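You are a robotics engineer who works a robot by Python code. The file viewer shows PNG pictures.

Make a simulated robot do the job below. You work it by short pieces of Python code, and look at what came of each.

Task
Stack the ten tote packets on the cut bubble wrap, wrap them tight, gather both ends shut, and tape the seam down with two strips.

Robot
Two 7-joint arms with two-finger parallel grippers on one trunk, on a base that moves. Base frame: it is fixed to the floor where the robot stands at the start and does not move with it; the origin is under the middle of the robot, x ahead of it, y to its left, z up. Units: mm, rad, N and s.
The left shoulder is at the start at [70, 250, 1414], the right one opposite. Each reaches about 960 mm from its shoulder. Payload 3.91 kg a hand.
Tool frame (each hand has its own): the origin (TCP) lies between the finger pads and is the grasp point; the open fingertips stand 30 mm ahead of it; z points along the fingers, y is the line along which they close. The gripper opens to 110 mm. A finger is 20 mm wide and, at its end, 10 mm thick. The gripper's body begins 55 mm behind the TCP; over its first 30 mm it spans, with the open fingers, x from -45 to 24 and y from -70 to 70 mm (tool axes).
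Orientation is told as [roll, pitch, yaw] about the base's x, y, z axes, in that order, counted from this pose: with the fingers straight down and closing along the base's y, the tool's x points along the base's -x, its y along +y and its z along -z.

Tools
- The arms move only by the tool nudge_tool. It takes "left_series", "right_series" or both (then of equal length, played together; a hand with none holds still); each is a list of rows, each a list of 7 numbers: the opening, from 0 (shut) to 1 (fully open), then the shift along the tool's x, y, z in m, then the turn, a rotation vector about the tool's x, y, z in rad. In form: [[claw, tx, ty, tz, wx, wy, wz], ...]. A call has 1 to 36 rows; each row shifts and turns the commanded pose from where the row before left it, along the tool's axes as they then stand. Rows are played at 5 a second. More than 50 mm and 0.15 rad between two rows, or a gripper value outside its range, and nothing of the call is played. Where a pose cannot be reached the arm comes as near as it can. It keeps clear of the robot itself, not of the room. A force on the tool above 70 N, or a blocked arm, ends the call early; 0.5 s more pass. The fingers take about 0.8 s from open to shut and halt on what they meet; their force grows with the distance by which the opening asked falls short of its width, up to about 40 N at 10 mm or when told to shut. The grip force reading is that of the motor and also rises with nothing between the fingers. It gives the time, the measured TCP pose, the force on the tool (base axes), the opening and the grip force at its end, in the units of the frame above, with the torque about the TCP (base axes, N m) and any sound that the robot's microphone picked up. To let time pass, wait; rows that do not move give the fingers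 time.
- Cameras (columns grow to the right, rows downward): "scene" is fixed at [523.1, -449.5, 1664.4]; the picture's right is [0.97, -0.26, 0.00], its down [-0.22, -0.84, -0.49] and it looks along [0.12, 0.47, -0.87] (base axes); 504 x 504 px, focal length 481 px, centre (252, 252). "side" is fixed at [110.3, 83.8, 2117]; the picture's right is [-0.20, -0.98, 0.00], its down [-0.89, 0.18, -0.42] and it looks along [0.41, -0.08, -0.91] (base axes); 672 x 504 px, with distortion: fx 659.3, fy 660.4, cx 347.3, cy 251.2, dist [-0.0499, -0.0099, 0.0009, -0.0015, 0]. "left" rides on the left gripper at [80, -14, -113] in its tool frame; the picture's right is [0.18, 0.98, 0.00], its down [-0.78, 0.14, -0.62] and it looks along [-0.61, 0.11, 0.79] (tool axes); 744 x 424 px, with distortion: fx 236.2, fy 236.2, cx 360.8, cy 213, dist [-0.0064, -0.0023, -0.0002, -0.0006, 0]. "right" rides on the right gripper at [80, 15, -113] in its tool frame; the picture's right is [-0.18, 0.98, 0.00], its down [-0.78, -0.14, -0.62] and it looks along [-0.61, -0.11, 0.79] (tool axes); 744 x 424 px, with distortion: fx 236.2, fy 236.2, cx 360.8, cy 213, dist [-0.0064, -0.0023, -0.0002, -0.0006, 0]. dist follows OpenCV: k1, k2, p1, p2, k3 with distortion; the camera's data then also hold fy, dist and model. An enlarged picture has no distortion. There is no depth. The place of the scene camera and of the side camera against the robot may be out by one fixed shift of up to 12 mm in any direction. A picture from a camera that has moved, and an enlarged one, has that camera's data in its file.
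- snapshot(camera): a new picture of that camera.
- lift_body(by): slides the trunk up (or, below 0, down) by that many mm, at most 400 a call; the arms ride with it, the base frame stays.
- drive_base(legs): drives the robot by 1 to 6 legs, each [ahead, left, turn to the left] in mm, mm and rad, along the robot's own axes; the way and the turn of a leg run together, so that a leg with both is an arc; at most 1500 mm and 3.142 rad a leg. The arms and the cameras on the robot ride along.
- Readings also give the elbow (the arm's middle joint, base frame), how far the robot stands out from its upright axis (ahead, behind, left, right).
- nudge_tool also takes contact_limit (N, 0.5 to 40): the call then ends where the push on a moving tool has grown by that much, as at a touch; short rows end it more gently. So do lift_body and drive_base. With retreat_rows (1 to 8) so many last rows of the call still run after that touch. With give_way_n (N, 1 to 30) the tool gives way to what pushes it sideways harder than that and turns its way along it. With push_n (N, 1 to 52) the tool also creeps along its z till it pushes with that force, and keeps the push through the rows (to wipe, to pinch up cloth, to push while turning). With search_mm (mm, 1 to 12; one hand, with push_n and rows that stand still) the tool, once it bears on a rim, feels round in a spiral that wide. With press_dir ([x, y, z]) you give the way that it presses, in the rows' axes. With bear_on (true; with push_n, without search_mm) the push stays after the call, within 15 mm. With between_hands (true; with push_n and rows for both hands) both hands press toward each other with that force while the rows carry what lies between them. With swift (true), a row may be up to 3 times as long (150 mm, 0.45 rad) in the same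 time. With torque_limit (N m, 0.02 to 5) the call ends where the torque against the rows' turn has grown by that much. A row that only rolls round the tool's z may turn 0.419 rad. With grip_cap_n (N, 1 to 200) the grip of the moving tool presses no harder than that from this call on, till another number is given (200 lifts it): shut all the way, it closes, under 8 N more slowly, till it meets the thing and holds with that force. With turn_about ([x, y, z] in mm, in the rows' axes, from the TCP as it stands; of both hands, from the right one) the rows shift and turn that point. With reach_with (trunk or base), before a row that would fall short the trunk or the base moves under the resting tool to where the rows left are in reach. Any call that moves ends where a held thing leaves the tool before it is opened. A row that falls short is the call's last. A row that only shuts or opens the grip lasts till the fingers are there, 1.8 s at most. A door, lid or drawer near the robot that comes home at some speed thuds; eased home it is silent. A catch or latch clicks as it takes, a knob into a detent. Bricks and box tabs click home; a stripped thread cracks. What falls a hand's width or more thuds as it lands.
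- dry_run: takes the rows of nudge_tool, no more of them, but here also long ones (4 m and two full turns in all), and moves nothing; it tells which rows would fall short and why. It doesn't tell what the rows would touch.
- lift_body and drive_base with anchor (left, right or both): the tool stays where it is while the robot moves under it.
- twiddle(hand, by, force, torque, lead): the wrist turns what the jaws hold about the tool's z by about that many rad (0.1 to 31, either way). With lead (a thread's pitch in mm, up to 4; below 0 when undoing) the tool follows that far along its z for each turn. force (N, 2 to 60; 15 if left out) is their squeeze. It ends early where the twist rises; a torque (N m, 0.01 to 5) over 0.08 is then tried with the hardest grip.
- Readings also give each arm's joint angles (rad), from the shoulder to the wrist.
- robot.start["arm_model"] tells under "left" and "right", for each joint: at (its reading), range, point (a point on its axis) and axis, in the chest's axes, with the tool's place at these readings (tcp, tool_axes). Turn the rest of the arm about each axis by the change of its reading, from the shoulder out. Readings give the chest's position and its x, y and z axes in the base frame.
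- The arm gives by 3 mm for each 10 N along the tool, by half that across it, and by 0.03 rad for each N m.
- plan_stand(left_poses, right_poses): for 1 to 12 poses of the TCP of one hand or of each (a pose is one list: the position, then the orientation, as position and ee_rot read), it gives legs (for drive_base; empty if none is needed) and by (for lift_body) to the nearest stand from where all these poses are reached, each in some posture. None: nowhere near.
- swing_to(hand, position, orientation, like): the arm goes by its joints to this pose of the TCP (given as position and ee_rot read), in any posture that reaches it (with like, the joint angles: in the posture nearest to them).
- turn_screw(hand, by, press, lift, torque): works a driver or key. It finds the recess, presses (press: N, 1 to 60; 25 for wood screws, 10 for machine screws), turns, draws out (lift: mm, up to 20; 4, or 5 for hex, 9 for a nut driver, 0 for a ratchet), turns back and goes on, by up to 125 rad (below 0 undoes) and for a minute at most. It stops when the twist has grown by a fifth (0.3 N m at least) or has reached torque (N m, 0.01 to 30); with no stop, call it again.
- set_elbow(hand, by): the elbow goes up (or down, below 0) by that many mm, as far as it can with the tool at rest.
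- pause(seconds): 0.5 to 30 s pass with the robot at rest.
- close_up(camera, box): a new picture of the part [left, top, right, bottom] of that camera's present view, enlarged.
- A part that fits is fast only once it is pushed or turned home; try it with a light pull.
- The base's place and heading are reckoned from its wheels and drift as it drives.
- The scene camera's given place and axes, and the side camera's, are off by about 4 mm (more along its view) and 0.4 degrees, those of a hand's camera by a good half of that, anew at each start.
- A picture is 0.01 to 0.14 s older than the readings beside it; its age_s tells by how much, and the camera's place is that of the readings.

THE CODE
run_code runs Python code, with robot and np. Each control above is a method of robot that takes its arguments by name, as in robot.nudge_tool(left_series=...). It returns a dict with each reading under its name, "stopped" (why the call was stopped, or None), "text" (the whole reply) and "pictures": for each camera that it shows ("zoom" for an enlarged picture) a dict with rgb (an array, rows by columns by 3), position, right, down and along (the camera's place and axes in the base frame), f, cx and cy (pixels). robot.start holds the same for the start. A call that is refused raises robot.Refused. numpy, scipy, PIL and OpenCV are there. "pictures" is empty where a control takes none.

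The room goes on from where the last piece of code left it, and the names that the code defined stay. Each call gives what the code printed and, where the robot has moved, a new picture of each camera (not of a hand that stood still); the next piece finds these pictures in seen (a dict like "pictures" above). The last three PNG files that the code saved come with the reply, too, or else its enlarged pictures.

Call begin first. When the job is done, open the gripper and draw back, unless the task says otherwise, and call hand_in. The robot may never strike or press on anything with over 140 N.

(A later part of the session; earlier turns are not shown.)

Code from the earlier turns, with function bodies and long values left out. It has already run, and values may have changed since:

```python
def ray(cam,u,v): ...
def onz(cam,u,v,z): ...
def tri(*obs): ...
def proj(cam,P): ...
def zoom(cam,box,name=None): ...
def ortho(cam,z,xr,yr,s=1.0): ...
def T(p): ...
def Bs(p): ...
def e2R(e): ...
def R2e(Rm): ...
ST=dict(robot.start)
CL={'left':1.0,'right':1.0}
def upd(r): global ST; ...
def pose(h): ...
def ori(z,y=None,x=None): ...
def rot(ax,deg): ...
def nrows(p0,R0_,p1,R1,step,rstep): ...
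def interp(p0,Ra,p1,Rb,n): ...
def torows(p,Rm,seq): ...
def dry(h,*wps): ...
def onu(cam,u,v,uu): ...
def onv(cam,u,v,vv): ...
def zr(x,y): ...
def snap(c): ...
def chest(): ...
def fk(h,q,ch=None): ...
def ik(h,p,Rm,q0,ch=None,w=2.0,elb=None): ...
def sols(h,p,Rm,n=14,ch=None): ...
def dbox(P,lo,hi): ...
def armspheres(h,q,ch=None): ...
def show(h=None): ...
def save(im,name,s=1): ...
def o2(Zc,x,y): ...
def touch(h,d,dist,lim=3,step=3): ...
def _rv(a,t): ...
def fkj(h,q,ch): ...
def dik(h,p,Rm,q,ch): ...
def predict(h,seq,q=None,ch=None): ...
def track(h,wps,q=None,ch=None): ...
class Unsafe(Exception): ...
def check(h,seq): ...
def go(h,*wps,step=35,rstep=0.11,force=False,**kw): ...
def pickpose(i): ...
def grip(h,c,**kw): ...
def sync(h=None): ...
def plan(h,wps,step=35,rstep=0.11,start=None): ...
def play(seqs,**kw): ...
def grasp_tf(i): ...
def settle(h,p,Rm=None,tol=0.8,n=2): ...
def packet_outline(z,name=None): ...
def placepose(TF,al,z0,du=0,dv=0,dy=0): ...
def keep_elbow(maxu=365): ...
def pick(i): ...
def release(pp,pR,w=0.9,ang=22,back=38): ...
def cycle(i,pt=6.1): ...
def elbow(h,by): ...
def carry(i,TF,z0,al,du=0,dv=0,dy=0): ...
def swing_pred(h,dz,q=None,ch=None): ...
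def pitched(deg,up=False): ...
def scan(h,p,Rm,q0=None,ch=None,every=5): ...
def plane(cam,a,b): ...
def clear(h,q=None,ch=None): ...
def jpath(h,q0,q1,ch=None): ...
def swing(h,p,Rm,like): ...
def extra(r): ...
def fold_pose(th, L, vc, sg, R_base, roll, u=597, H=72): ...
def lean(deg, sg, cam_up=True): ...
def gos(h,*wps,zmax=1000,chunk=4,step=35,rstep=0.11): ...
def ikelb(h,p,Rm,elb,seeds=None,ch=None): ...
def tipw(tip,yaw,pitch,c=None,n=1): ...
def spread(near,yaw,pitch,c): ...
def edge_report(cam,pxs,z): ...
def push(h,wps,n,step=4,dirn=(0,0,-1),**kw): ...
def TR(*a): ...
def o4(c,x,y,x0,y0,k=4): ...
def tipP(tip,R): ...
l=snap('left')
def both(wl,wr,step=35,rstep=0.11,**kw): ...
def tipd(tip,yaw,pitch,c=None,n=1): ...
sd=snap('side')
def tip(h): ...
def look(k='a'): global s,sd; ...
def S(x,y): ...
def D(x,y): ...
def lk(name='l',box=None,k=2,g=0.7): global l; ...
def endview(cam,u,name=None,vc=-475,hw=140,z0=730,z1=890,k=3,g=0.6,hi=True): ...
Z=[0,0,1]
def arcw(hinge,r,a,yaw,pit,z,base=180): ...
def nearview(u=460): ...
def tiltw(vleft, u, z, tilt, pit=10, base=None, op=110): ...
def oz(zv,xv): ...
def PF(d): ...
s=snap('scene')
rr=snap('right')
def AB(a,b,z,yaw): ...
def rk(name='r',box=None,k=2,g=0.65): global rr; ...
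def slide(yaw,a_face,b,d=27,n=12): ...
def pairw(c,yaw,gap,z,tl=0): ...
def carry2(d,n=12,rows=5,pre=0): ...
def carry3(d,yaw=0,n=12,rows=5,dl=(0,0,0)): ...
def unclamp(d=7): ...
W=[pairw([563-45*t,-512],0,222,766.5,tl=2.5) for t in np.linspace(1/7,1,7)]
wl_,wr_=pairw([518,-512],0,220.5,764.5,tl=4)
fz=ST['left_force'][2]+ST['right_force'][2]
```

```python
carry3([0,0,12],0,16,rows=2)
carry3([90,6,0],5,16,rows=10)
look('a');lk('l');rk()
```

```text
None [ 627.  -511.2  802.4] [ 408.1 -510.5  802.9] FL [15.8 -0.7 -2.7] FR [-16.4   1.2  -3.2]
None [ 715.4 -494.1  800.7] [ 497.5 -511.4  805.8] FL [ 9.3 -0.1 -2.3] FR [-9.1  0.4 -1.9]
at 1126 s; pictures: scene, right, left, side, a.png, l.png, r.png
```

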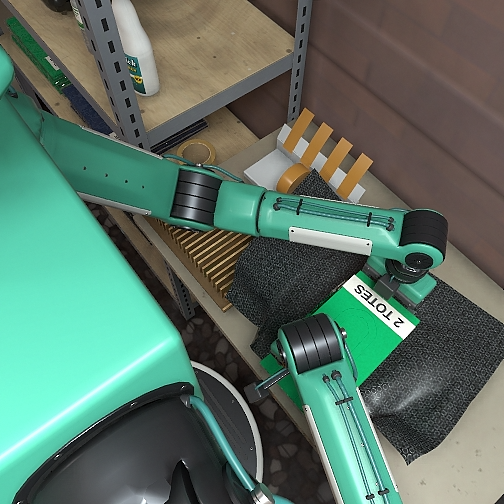

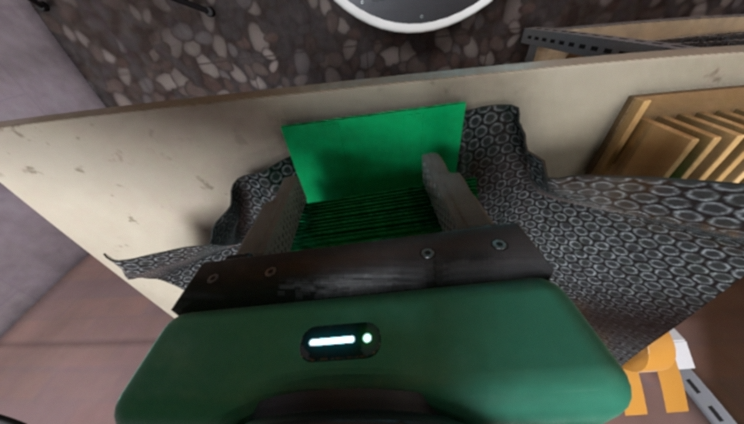

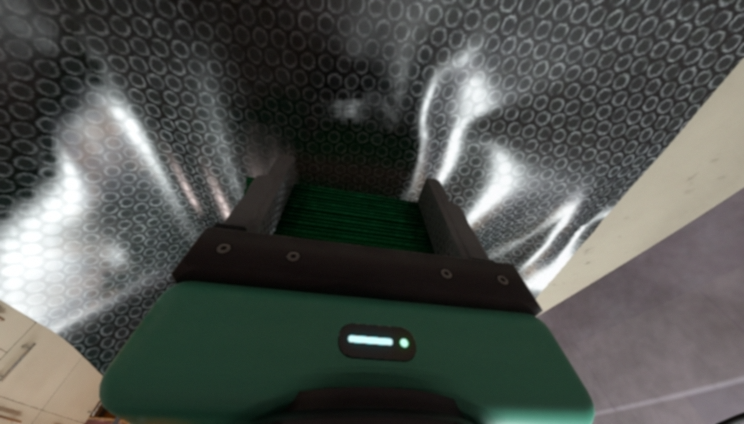

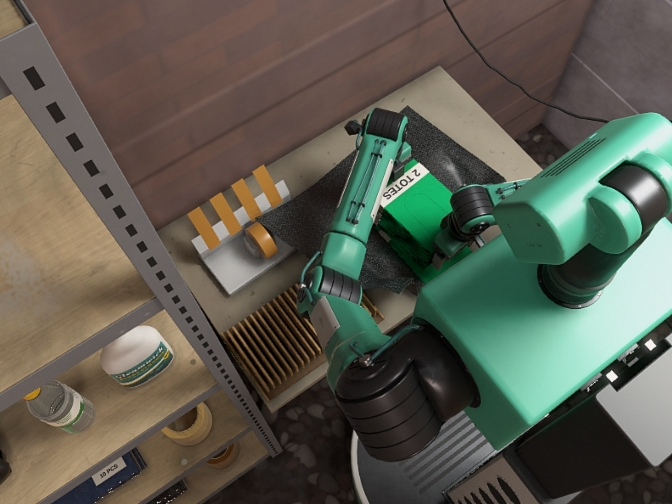

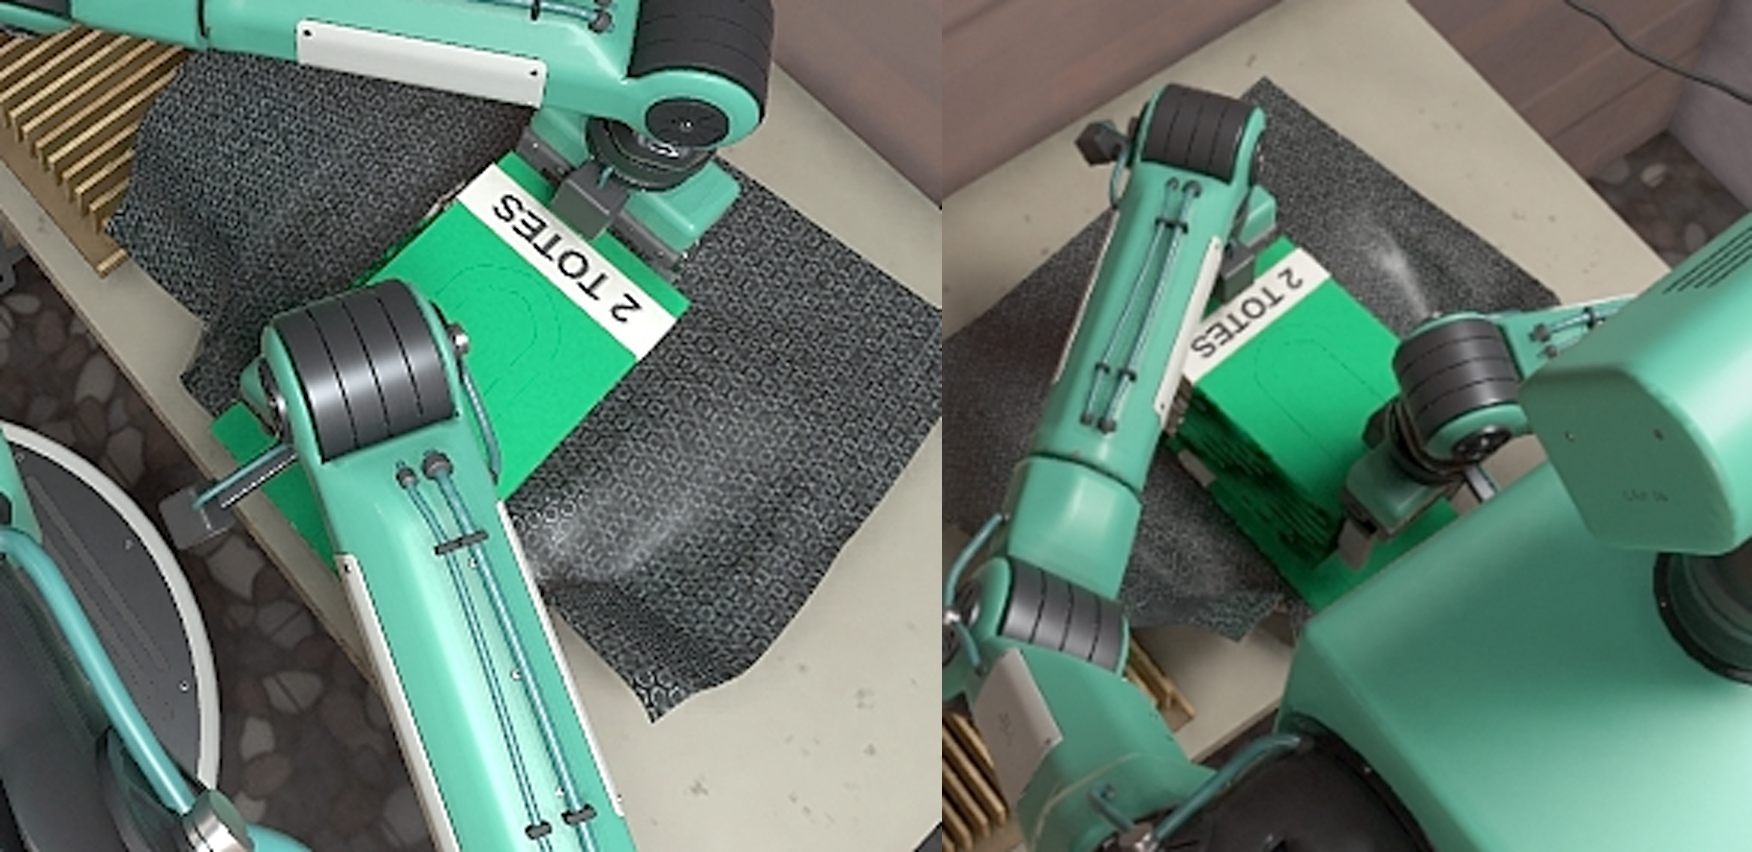

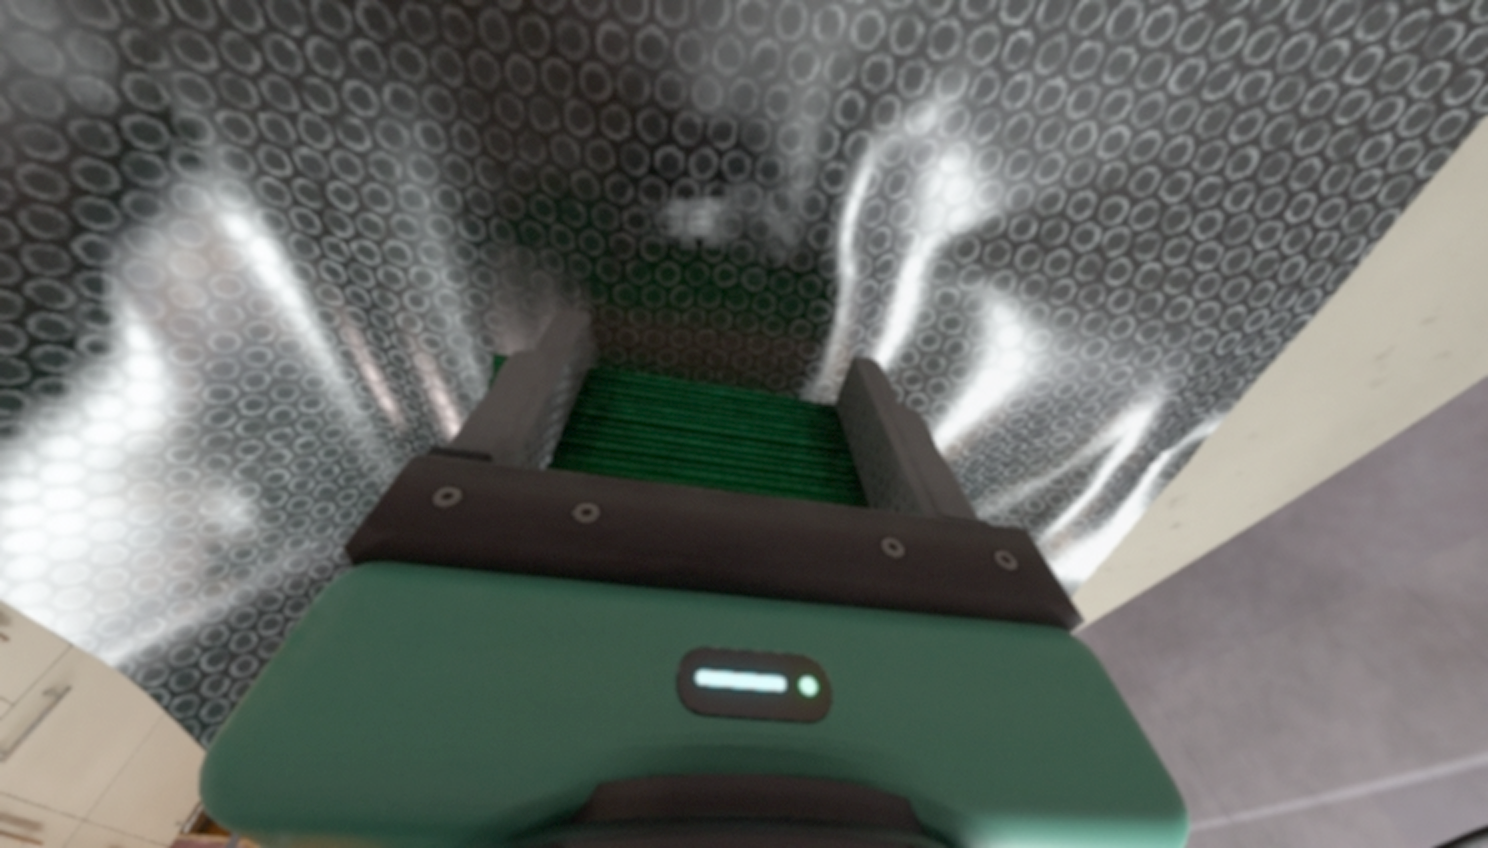

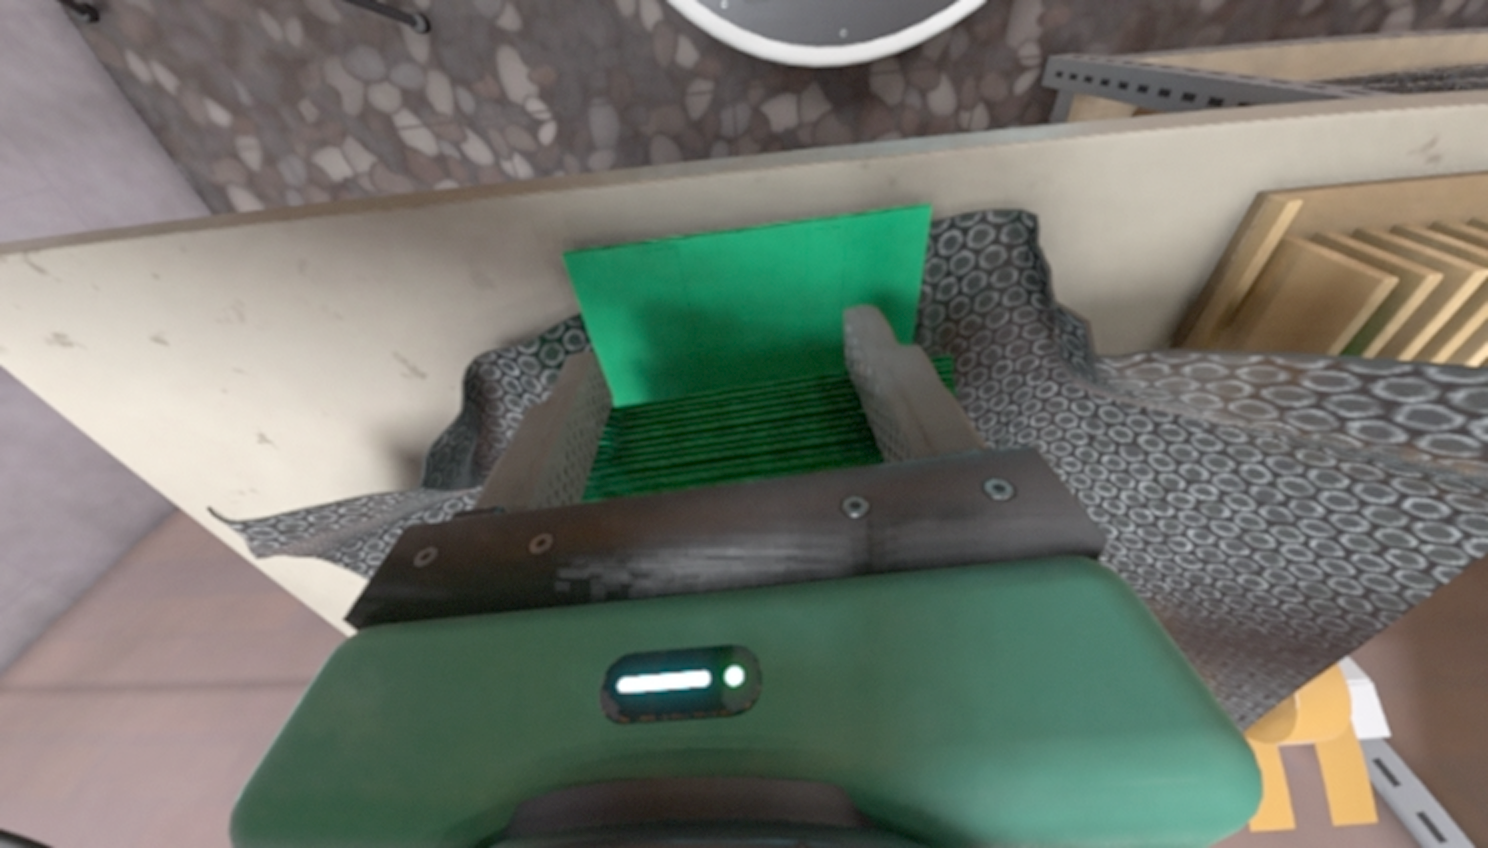

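```python
z1=zoom('side',[365,185,475,295],'z1.png')
z2=zoom('right',[260,80,520,260],'z2.png')
z3=zoom('left',[230,140,450,260],'z3.png')
for p in [(565,254),(932,205)]: print(T(onz(*o2(rr,*p),775)))
```

```text
[ 468.9 -566.4  775. ]
[ 463.5 -437.5  775. ]
at 1126 s; pictures: z1.png, z2.png, z3.png
```

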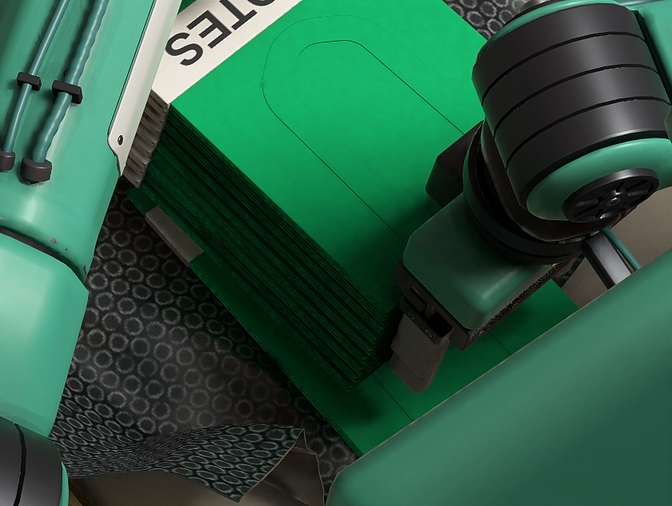

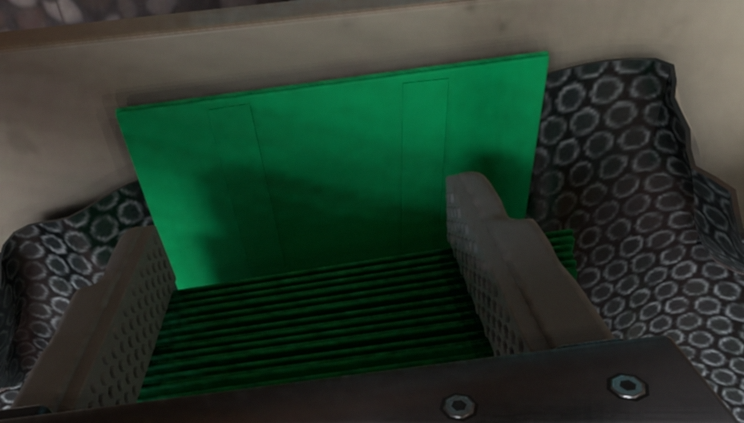

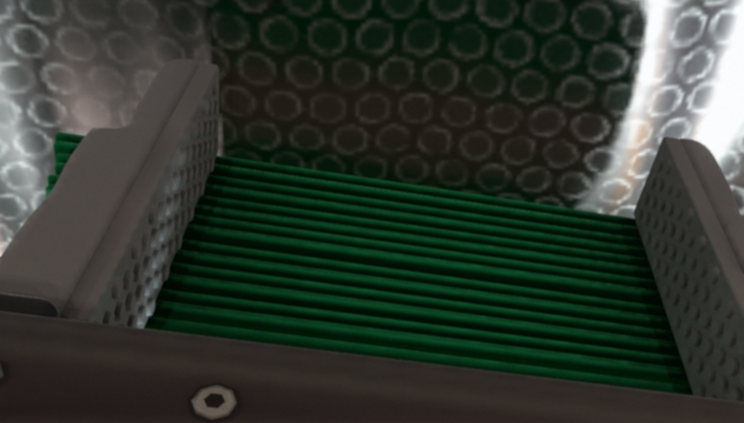

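```python
carry3([-41,-8,-20],-2,14,rows=5,dl=(0,0,4))
for i in range(4):
    fz=ST['left_force'][2]+ST['right_force'][2]
    if fz>-2.5 or tip('right')[2]<776.5: break
    carry3([0,0,-4],0,14,rows=1)
unclamp(8)
look('a');lk('l');rk()
```

```text
None [ 675.2 -504.6  785.4] [ 457.6 -516.   784.6] FL [10.6  0.4 -2.7] FR [-10.4  -0.7  -2.6]
None [ 675.6 -505.2  780.9] [ 456.7 -516.3  779.8] FL [13.7  0.5 -2.6] FR [-13.7  -0.7  -3.4]
None [ 675.6 -502.8  779.4] [ 457.3 -514.8  775.9] FL [13.6  0.3 -3.1] FR [-14.    0.1  -2.8]
OFF by [-4.3 -3.1 -0.5]
OFF by [ 4.1 -2.1  2.3]
unclamped [ 678.8 -505.5  778.9] [ 454.  -517.3  778.3] [-0.3 -0.2 -0.6] [-0.4 -0.5  0.9]
at 1130 s; pictures: scene, right, left, side, a.png, l.png, r.png
```

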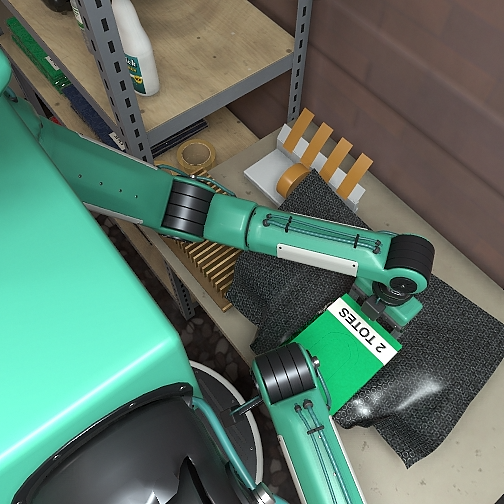

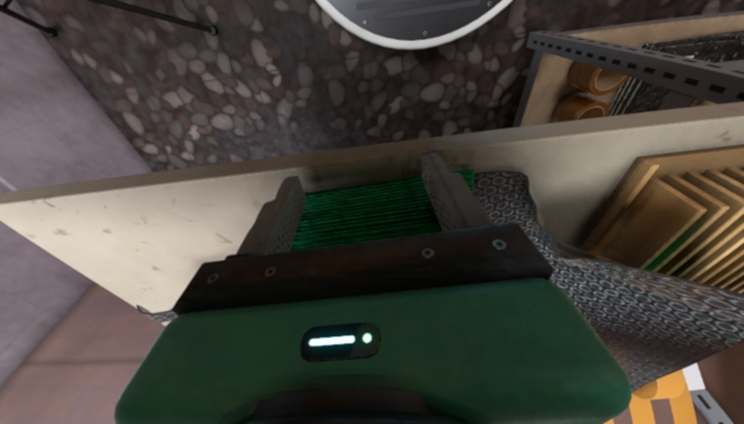

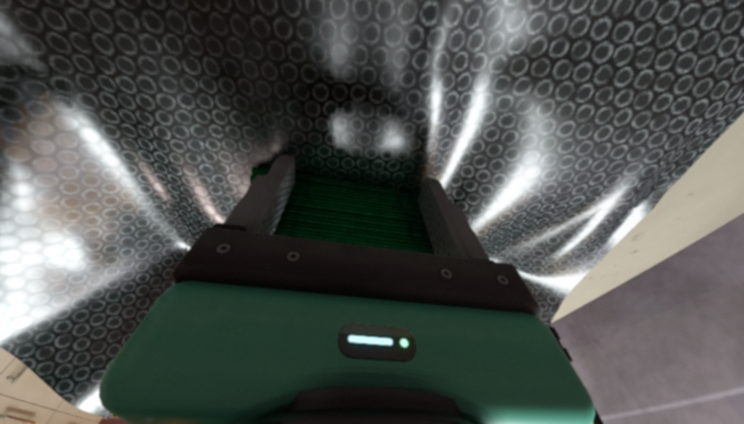

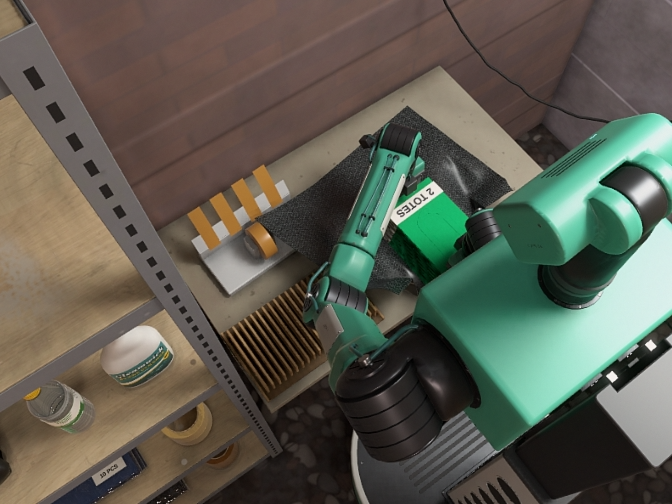

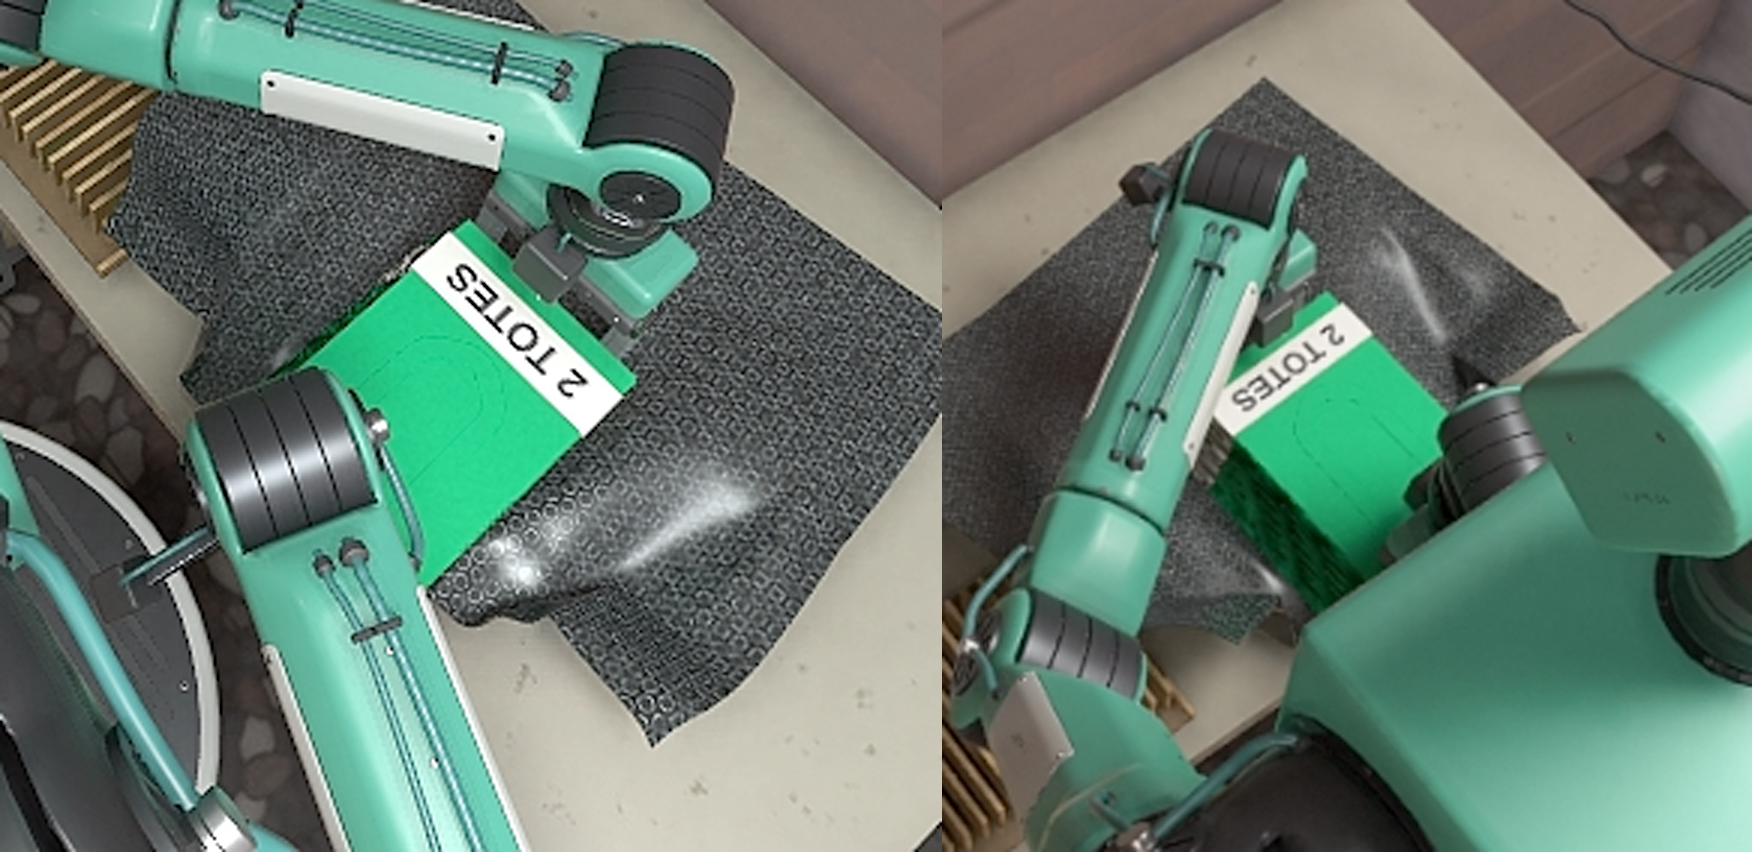

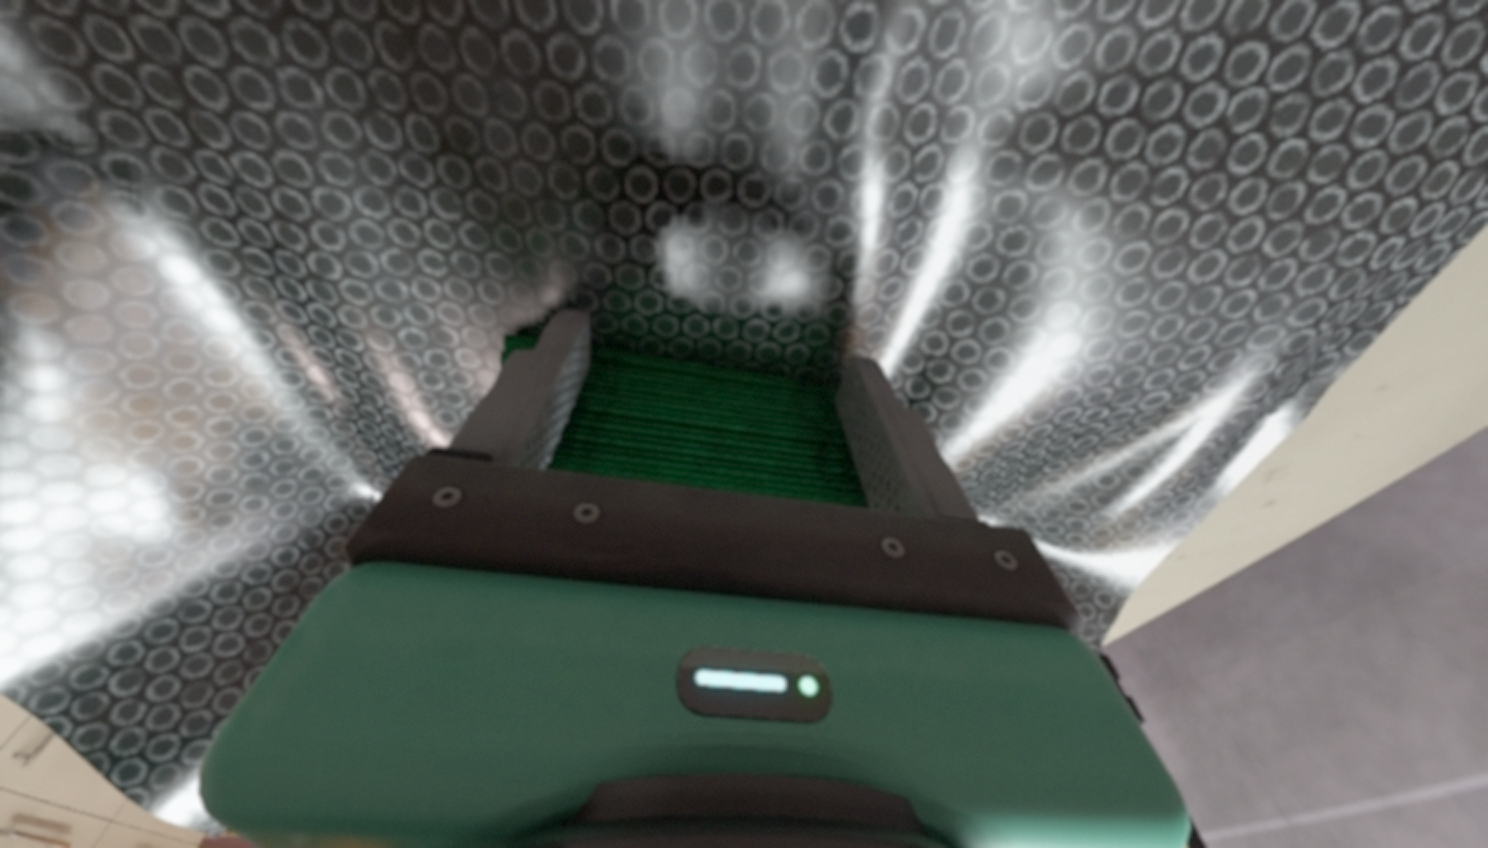

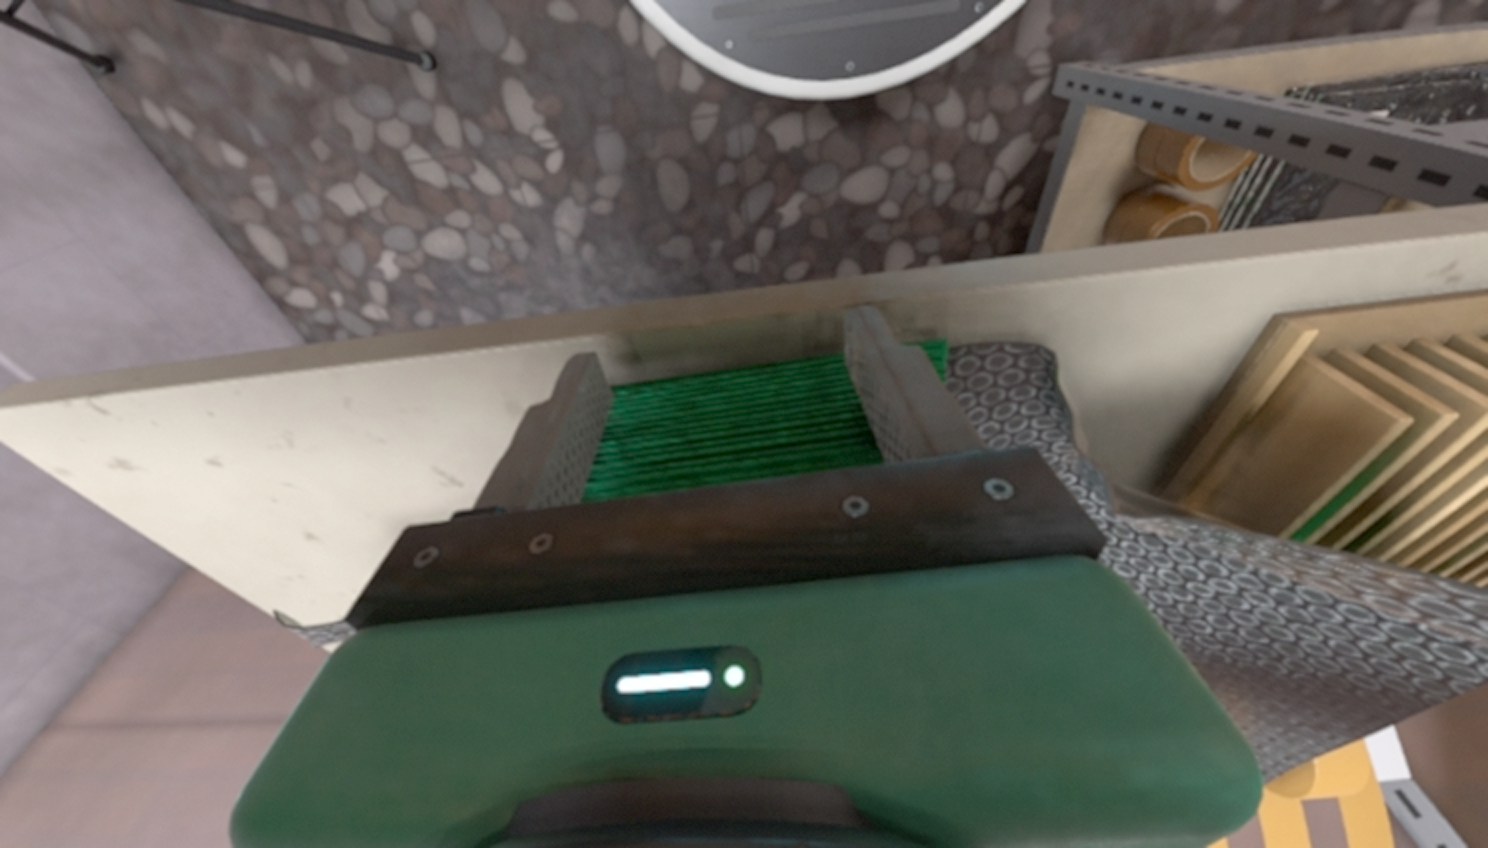

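```python
FRc=T(onz(*D(1262,77),764));print('FR',FRc)
rim=np.array([T(onz(*S(735,162),764)),T(onz(*S(940,315),764)),T(onz(*D(1120,205),765)),T(onz(*D(1020,290),768)),FRc]);print(rim)
re=np.array([T(onz(*S(941,410),764)),T(onz(*S(840,550),764)),T(onz(*D(1400,185),764)),T(onz(*D(1550,293),768)),FRc]);print(re)
for yw in (7,9,11):
    print(yw,np.round((rim@rot(Z,yw))[:,0],1),np.round((re@rot(Z,yw))[:,1],1))
for p in [(955,346),(1000,343)]: print('near rim',T(onz(*o2(rr,*p),765))@rot(Z,9))
print('near rim R',T(onz(*S(440,600),766))@rot(Z,9))
print('bottom',T(onz(*o2(rr,947,341),768)),T(onz(*o2(rr,615,387),768)),T(onz(*o2(l,505,337),768)))
```

```text
FR [ 889.9 -695.9  764. ]
[[ 872.8 -515.   764. ]
 [ 890.7 -674.3  764. ]
 [ 855.2 -521.9  765. ]
 [ 835.  -408.6  768. ]
 [ 889.9 -695.9  764. ]]
[[ 838.3 -714.2  764. ]
 [ 718.8 -729.1  764. ]
 [ 737.7 -720.9  764. ]
 [ 586.7 -750.6  768. ]
 [ 889.9 -695.9  764. ]]
7 [803.6 801.9 785.2 779.  798.4] [-811.  -811.3 -805.5 -816.5 -799.2]
9 [781.5 774.2 763.  760.8 770.1] [-836.5 -832.6 -827.5 -833.1 -826.6]
11 [758.5 745.7 739.9 741.7 740.8] [-861.  -852.9 -848.5 -848.7 -852.9]
near rim [ 395.1 -500.4  765. ]
near rim [ 398.4 -484.2  765. ]
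near rim R [ 409.4 -669.5  766. ]
bottom [ 463.8 -437.3  768. ] [ 468.5 -561.5  768. ] [ 662.1 -428.1  768. ]
at 1130 s; pictures: none, as the robot has not moved
```

```python
def carryseq(wps,n=14,pre=0):
    # wps: (du,dv,dz,yaw,rows) cumulative
    pl,Rl=pose('left');pr,Rr=pose('right');mid=(pl+pr)/2;ser={}
    for h,Rh in (('left',Rl),('right',Rr)):
        seq=[(mid,Rh,CL[h])]*pre;last=np.zeros(4)
        for w in wps:
            for i in range(w[4]):
                x=last+(np.array(w[:4],float)-last)*(i+1)/w[4];seq.append((mid+x[:3],rot(Z,x[3])@Rh,CL[h]))
            last=np.array(w[:4],float)
        ser[h+'_series']=torows(mid,Rh,seq)
    r=upd(robot.nudge_tool(**ser,push_n=n,between_hands=True,turn_about=list(map(float,Rr.T@(mid-pr)))))
    sync();print(r['stopped'],tip('left'),tip('right'),'FL',T(ST['left_force']),'FR',T(ST['right_force']))
wl_,wr_=pairw([566,-508],2.7,228,763.5,tl=2.5);both([wl_+(None,3)],[wr_+(None,3)])
wl_,wr_=pairw([566,-508],2.7,220.5,763.5,tl=2.5);both([wl_+(None,2)],[wr_+(None,2)])
print(tip('left'),tip('right'),T(ST['left_force']),T(ST['right_force']))
carryseq([(0,0,10,0,2)],16,pre=5)
fz=ST['left_force'][2]+ST['right_force'][2]
if fz<-5.0:
    carryseq([(0,0,11,0,1),(104,10,11,6.3,7),(104,10,-2,6.3,2)],16)
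    unclamp(9)
look('a');lk('l');rk()
```

```text
[ 677.3 -502.5  764.7] [ 457.  -512.4  763.5] [ 2.4 -0.1  3.8] [-1.1  0.8 -1. ]
None [ 675.8 -500.5  772.3] [ 457.5 -511.1  773.4] FL [17.9 -0.4 -2.5] FR [-16.2  -0.4  -2.1]
at 1134 s; pictures: scene, right, left, side, a.png, l.png, r.png
```

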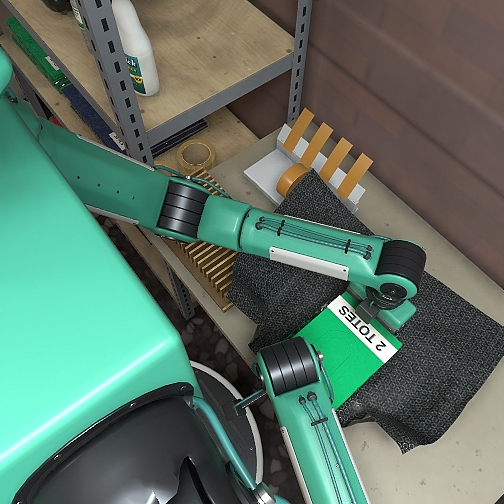

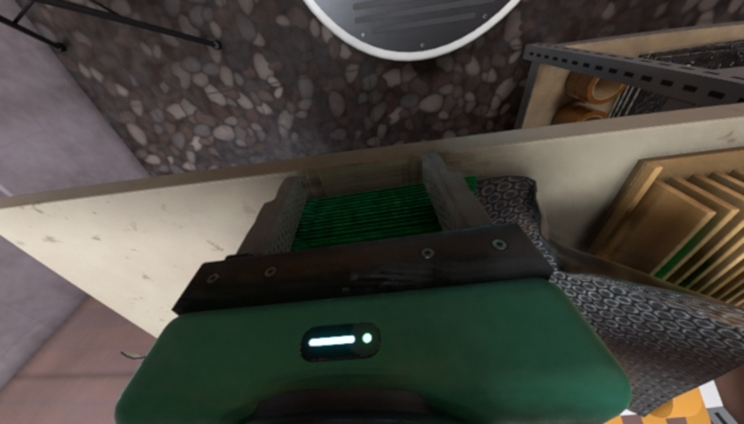

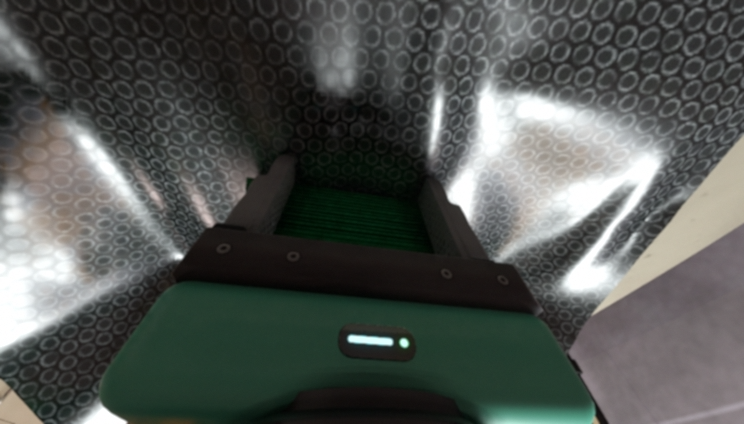

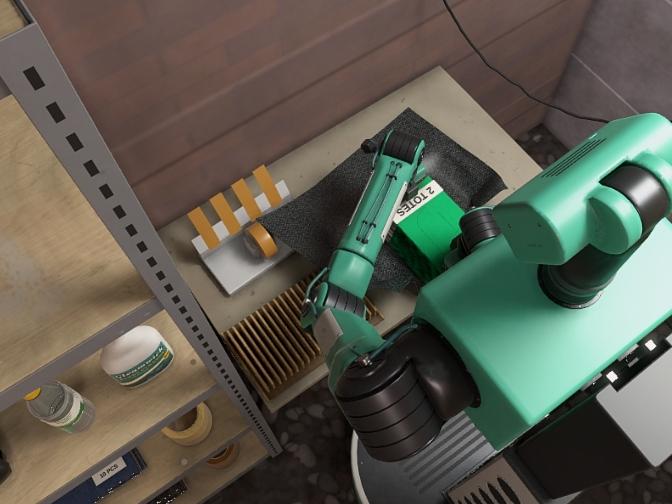

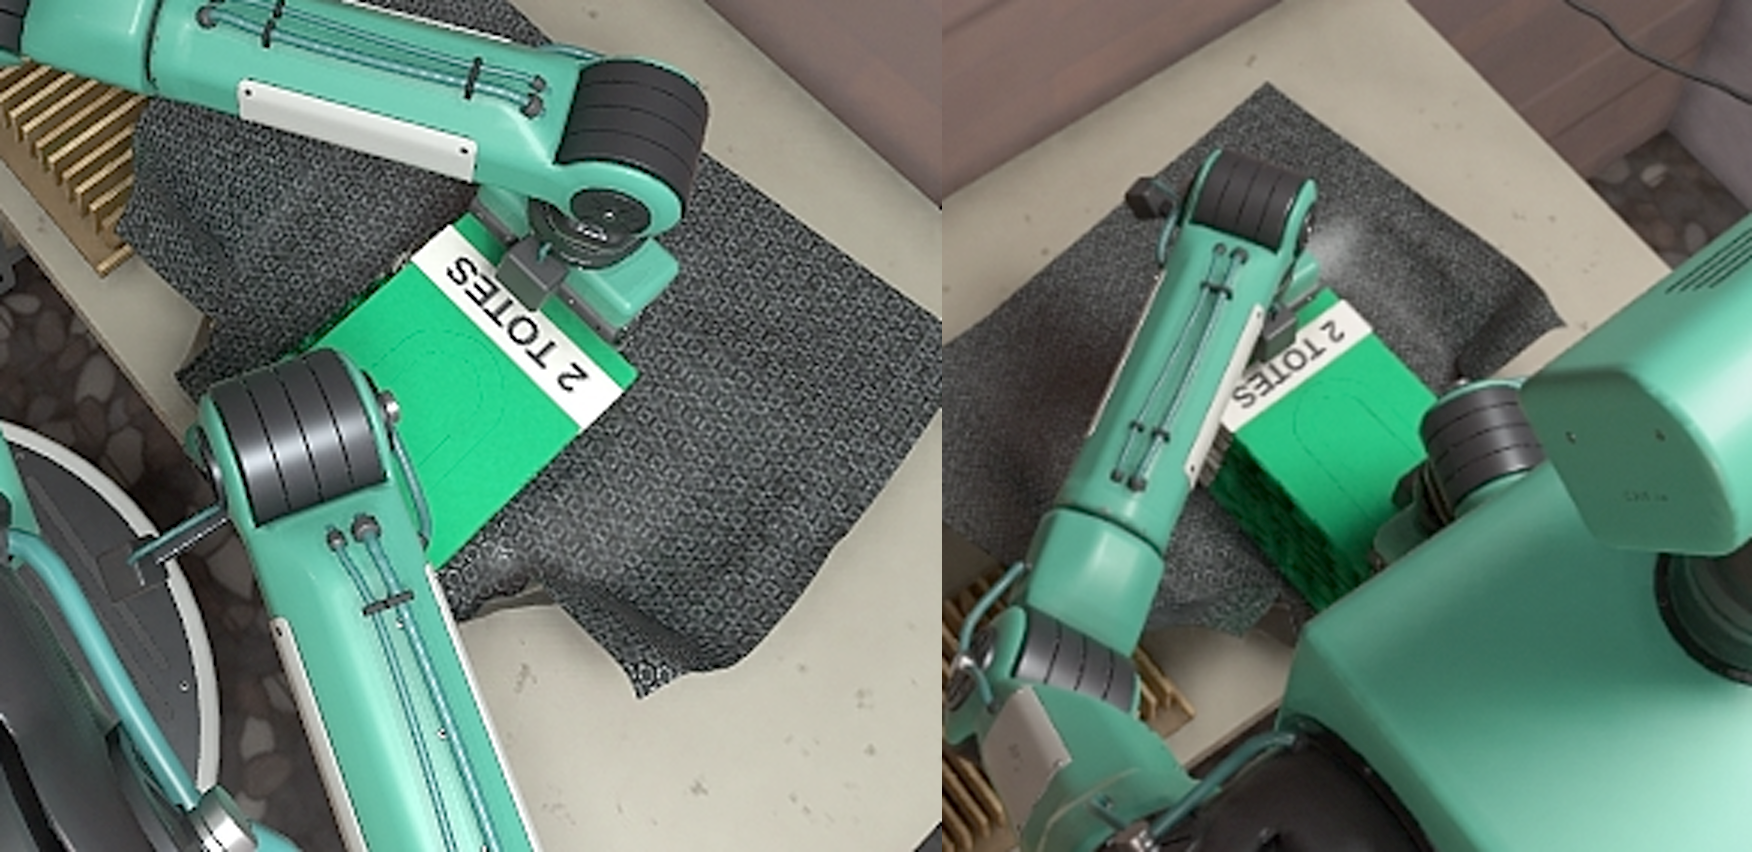

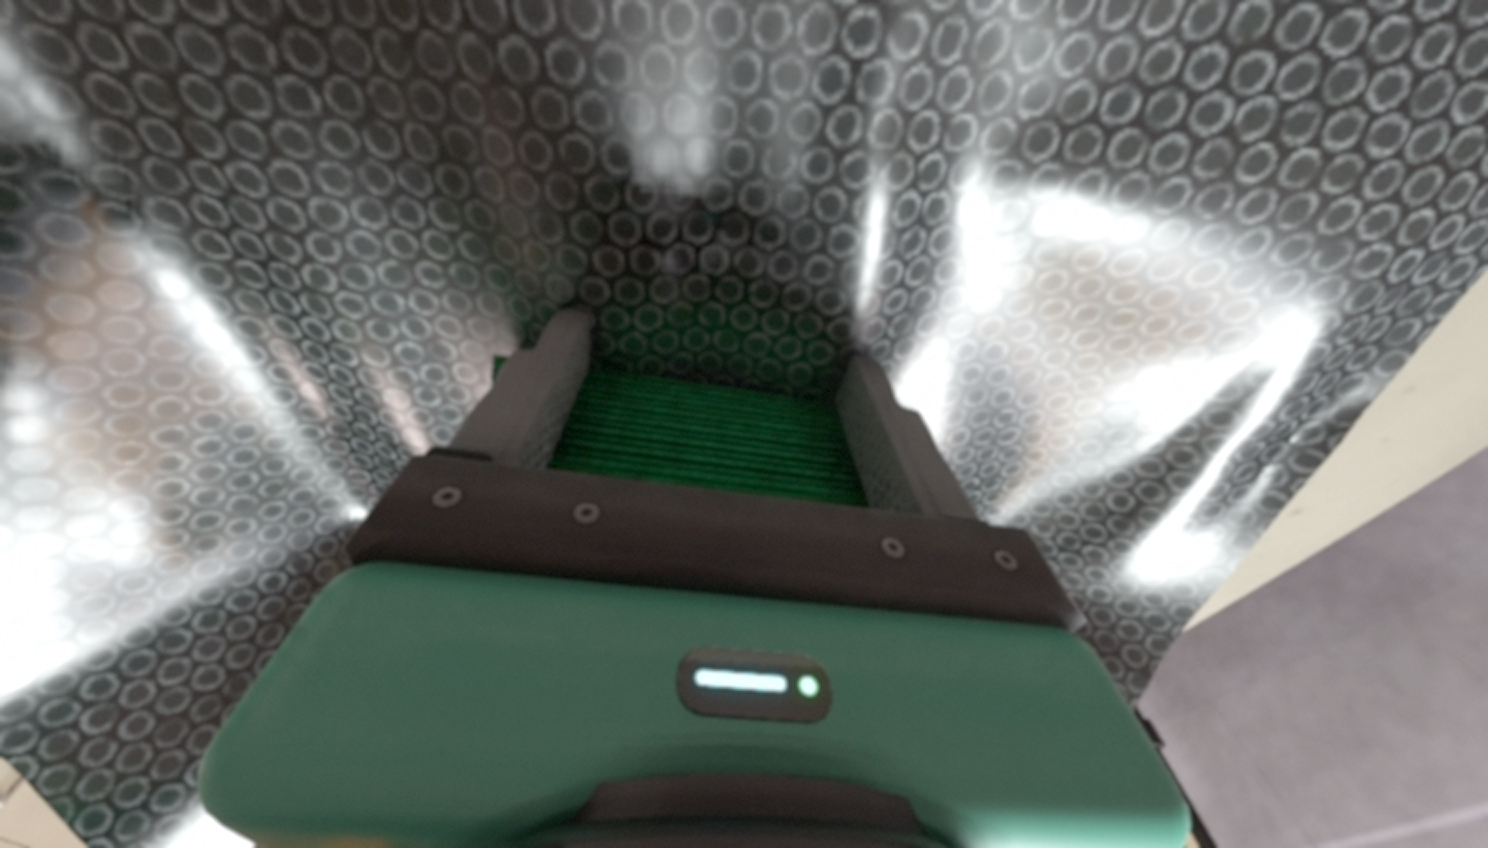

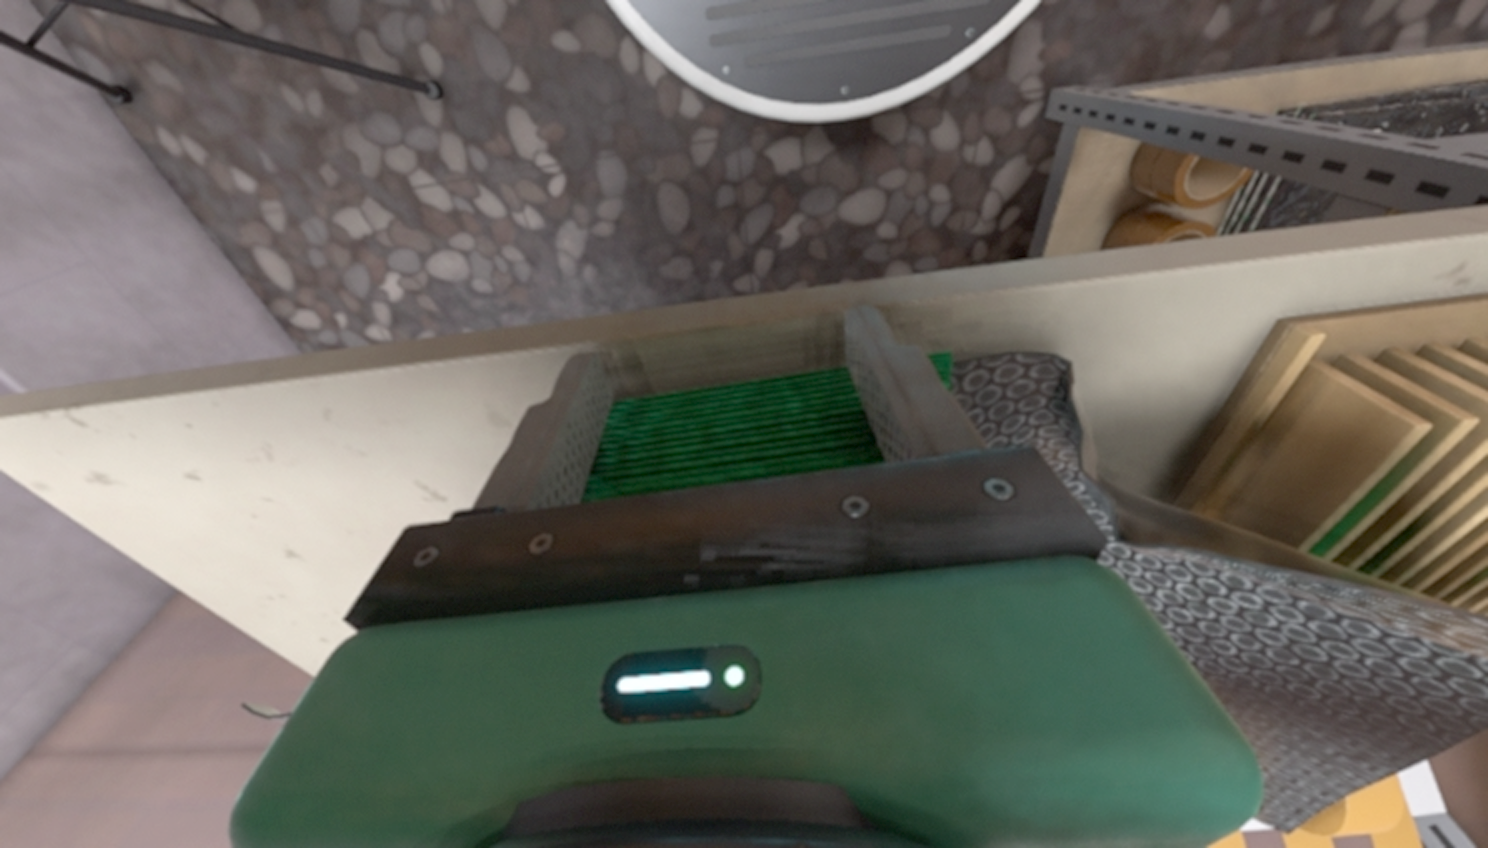

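```python
carryseq([(0,0,12,0,1),(104,10,12,6.3,7),(104,10,-2,6.3,2)],16)
unclamp(9)
look('a');lk('l');rk()
```

```text
None [ 781.5 -481.9  774. ] [ 562.7 -513.2  778.1] FL [16.4  4.3  9.1] FR [-15.1  -3.8  17.3]
OFF by [-6.2  0.3 -5.3]
OFF by [ 3.3 -2.4 -5.8]
unclamped [ 783.8 -480.5  768.7] [ 557.4 -516.9  772.3] [-0.   0.2  0.3] [ 0.6 -0.5  0.2]
at 1138 s; pictures: scene, right, left, side, a.png, l.png, r.png
```

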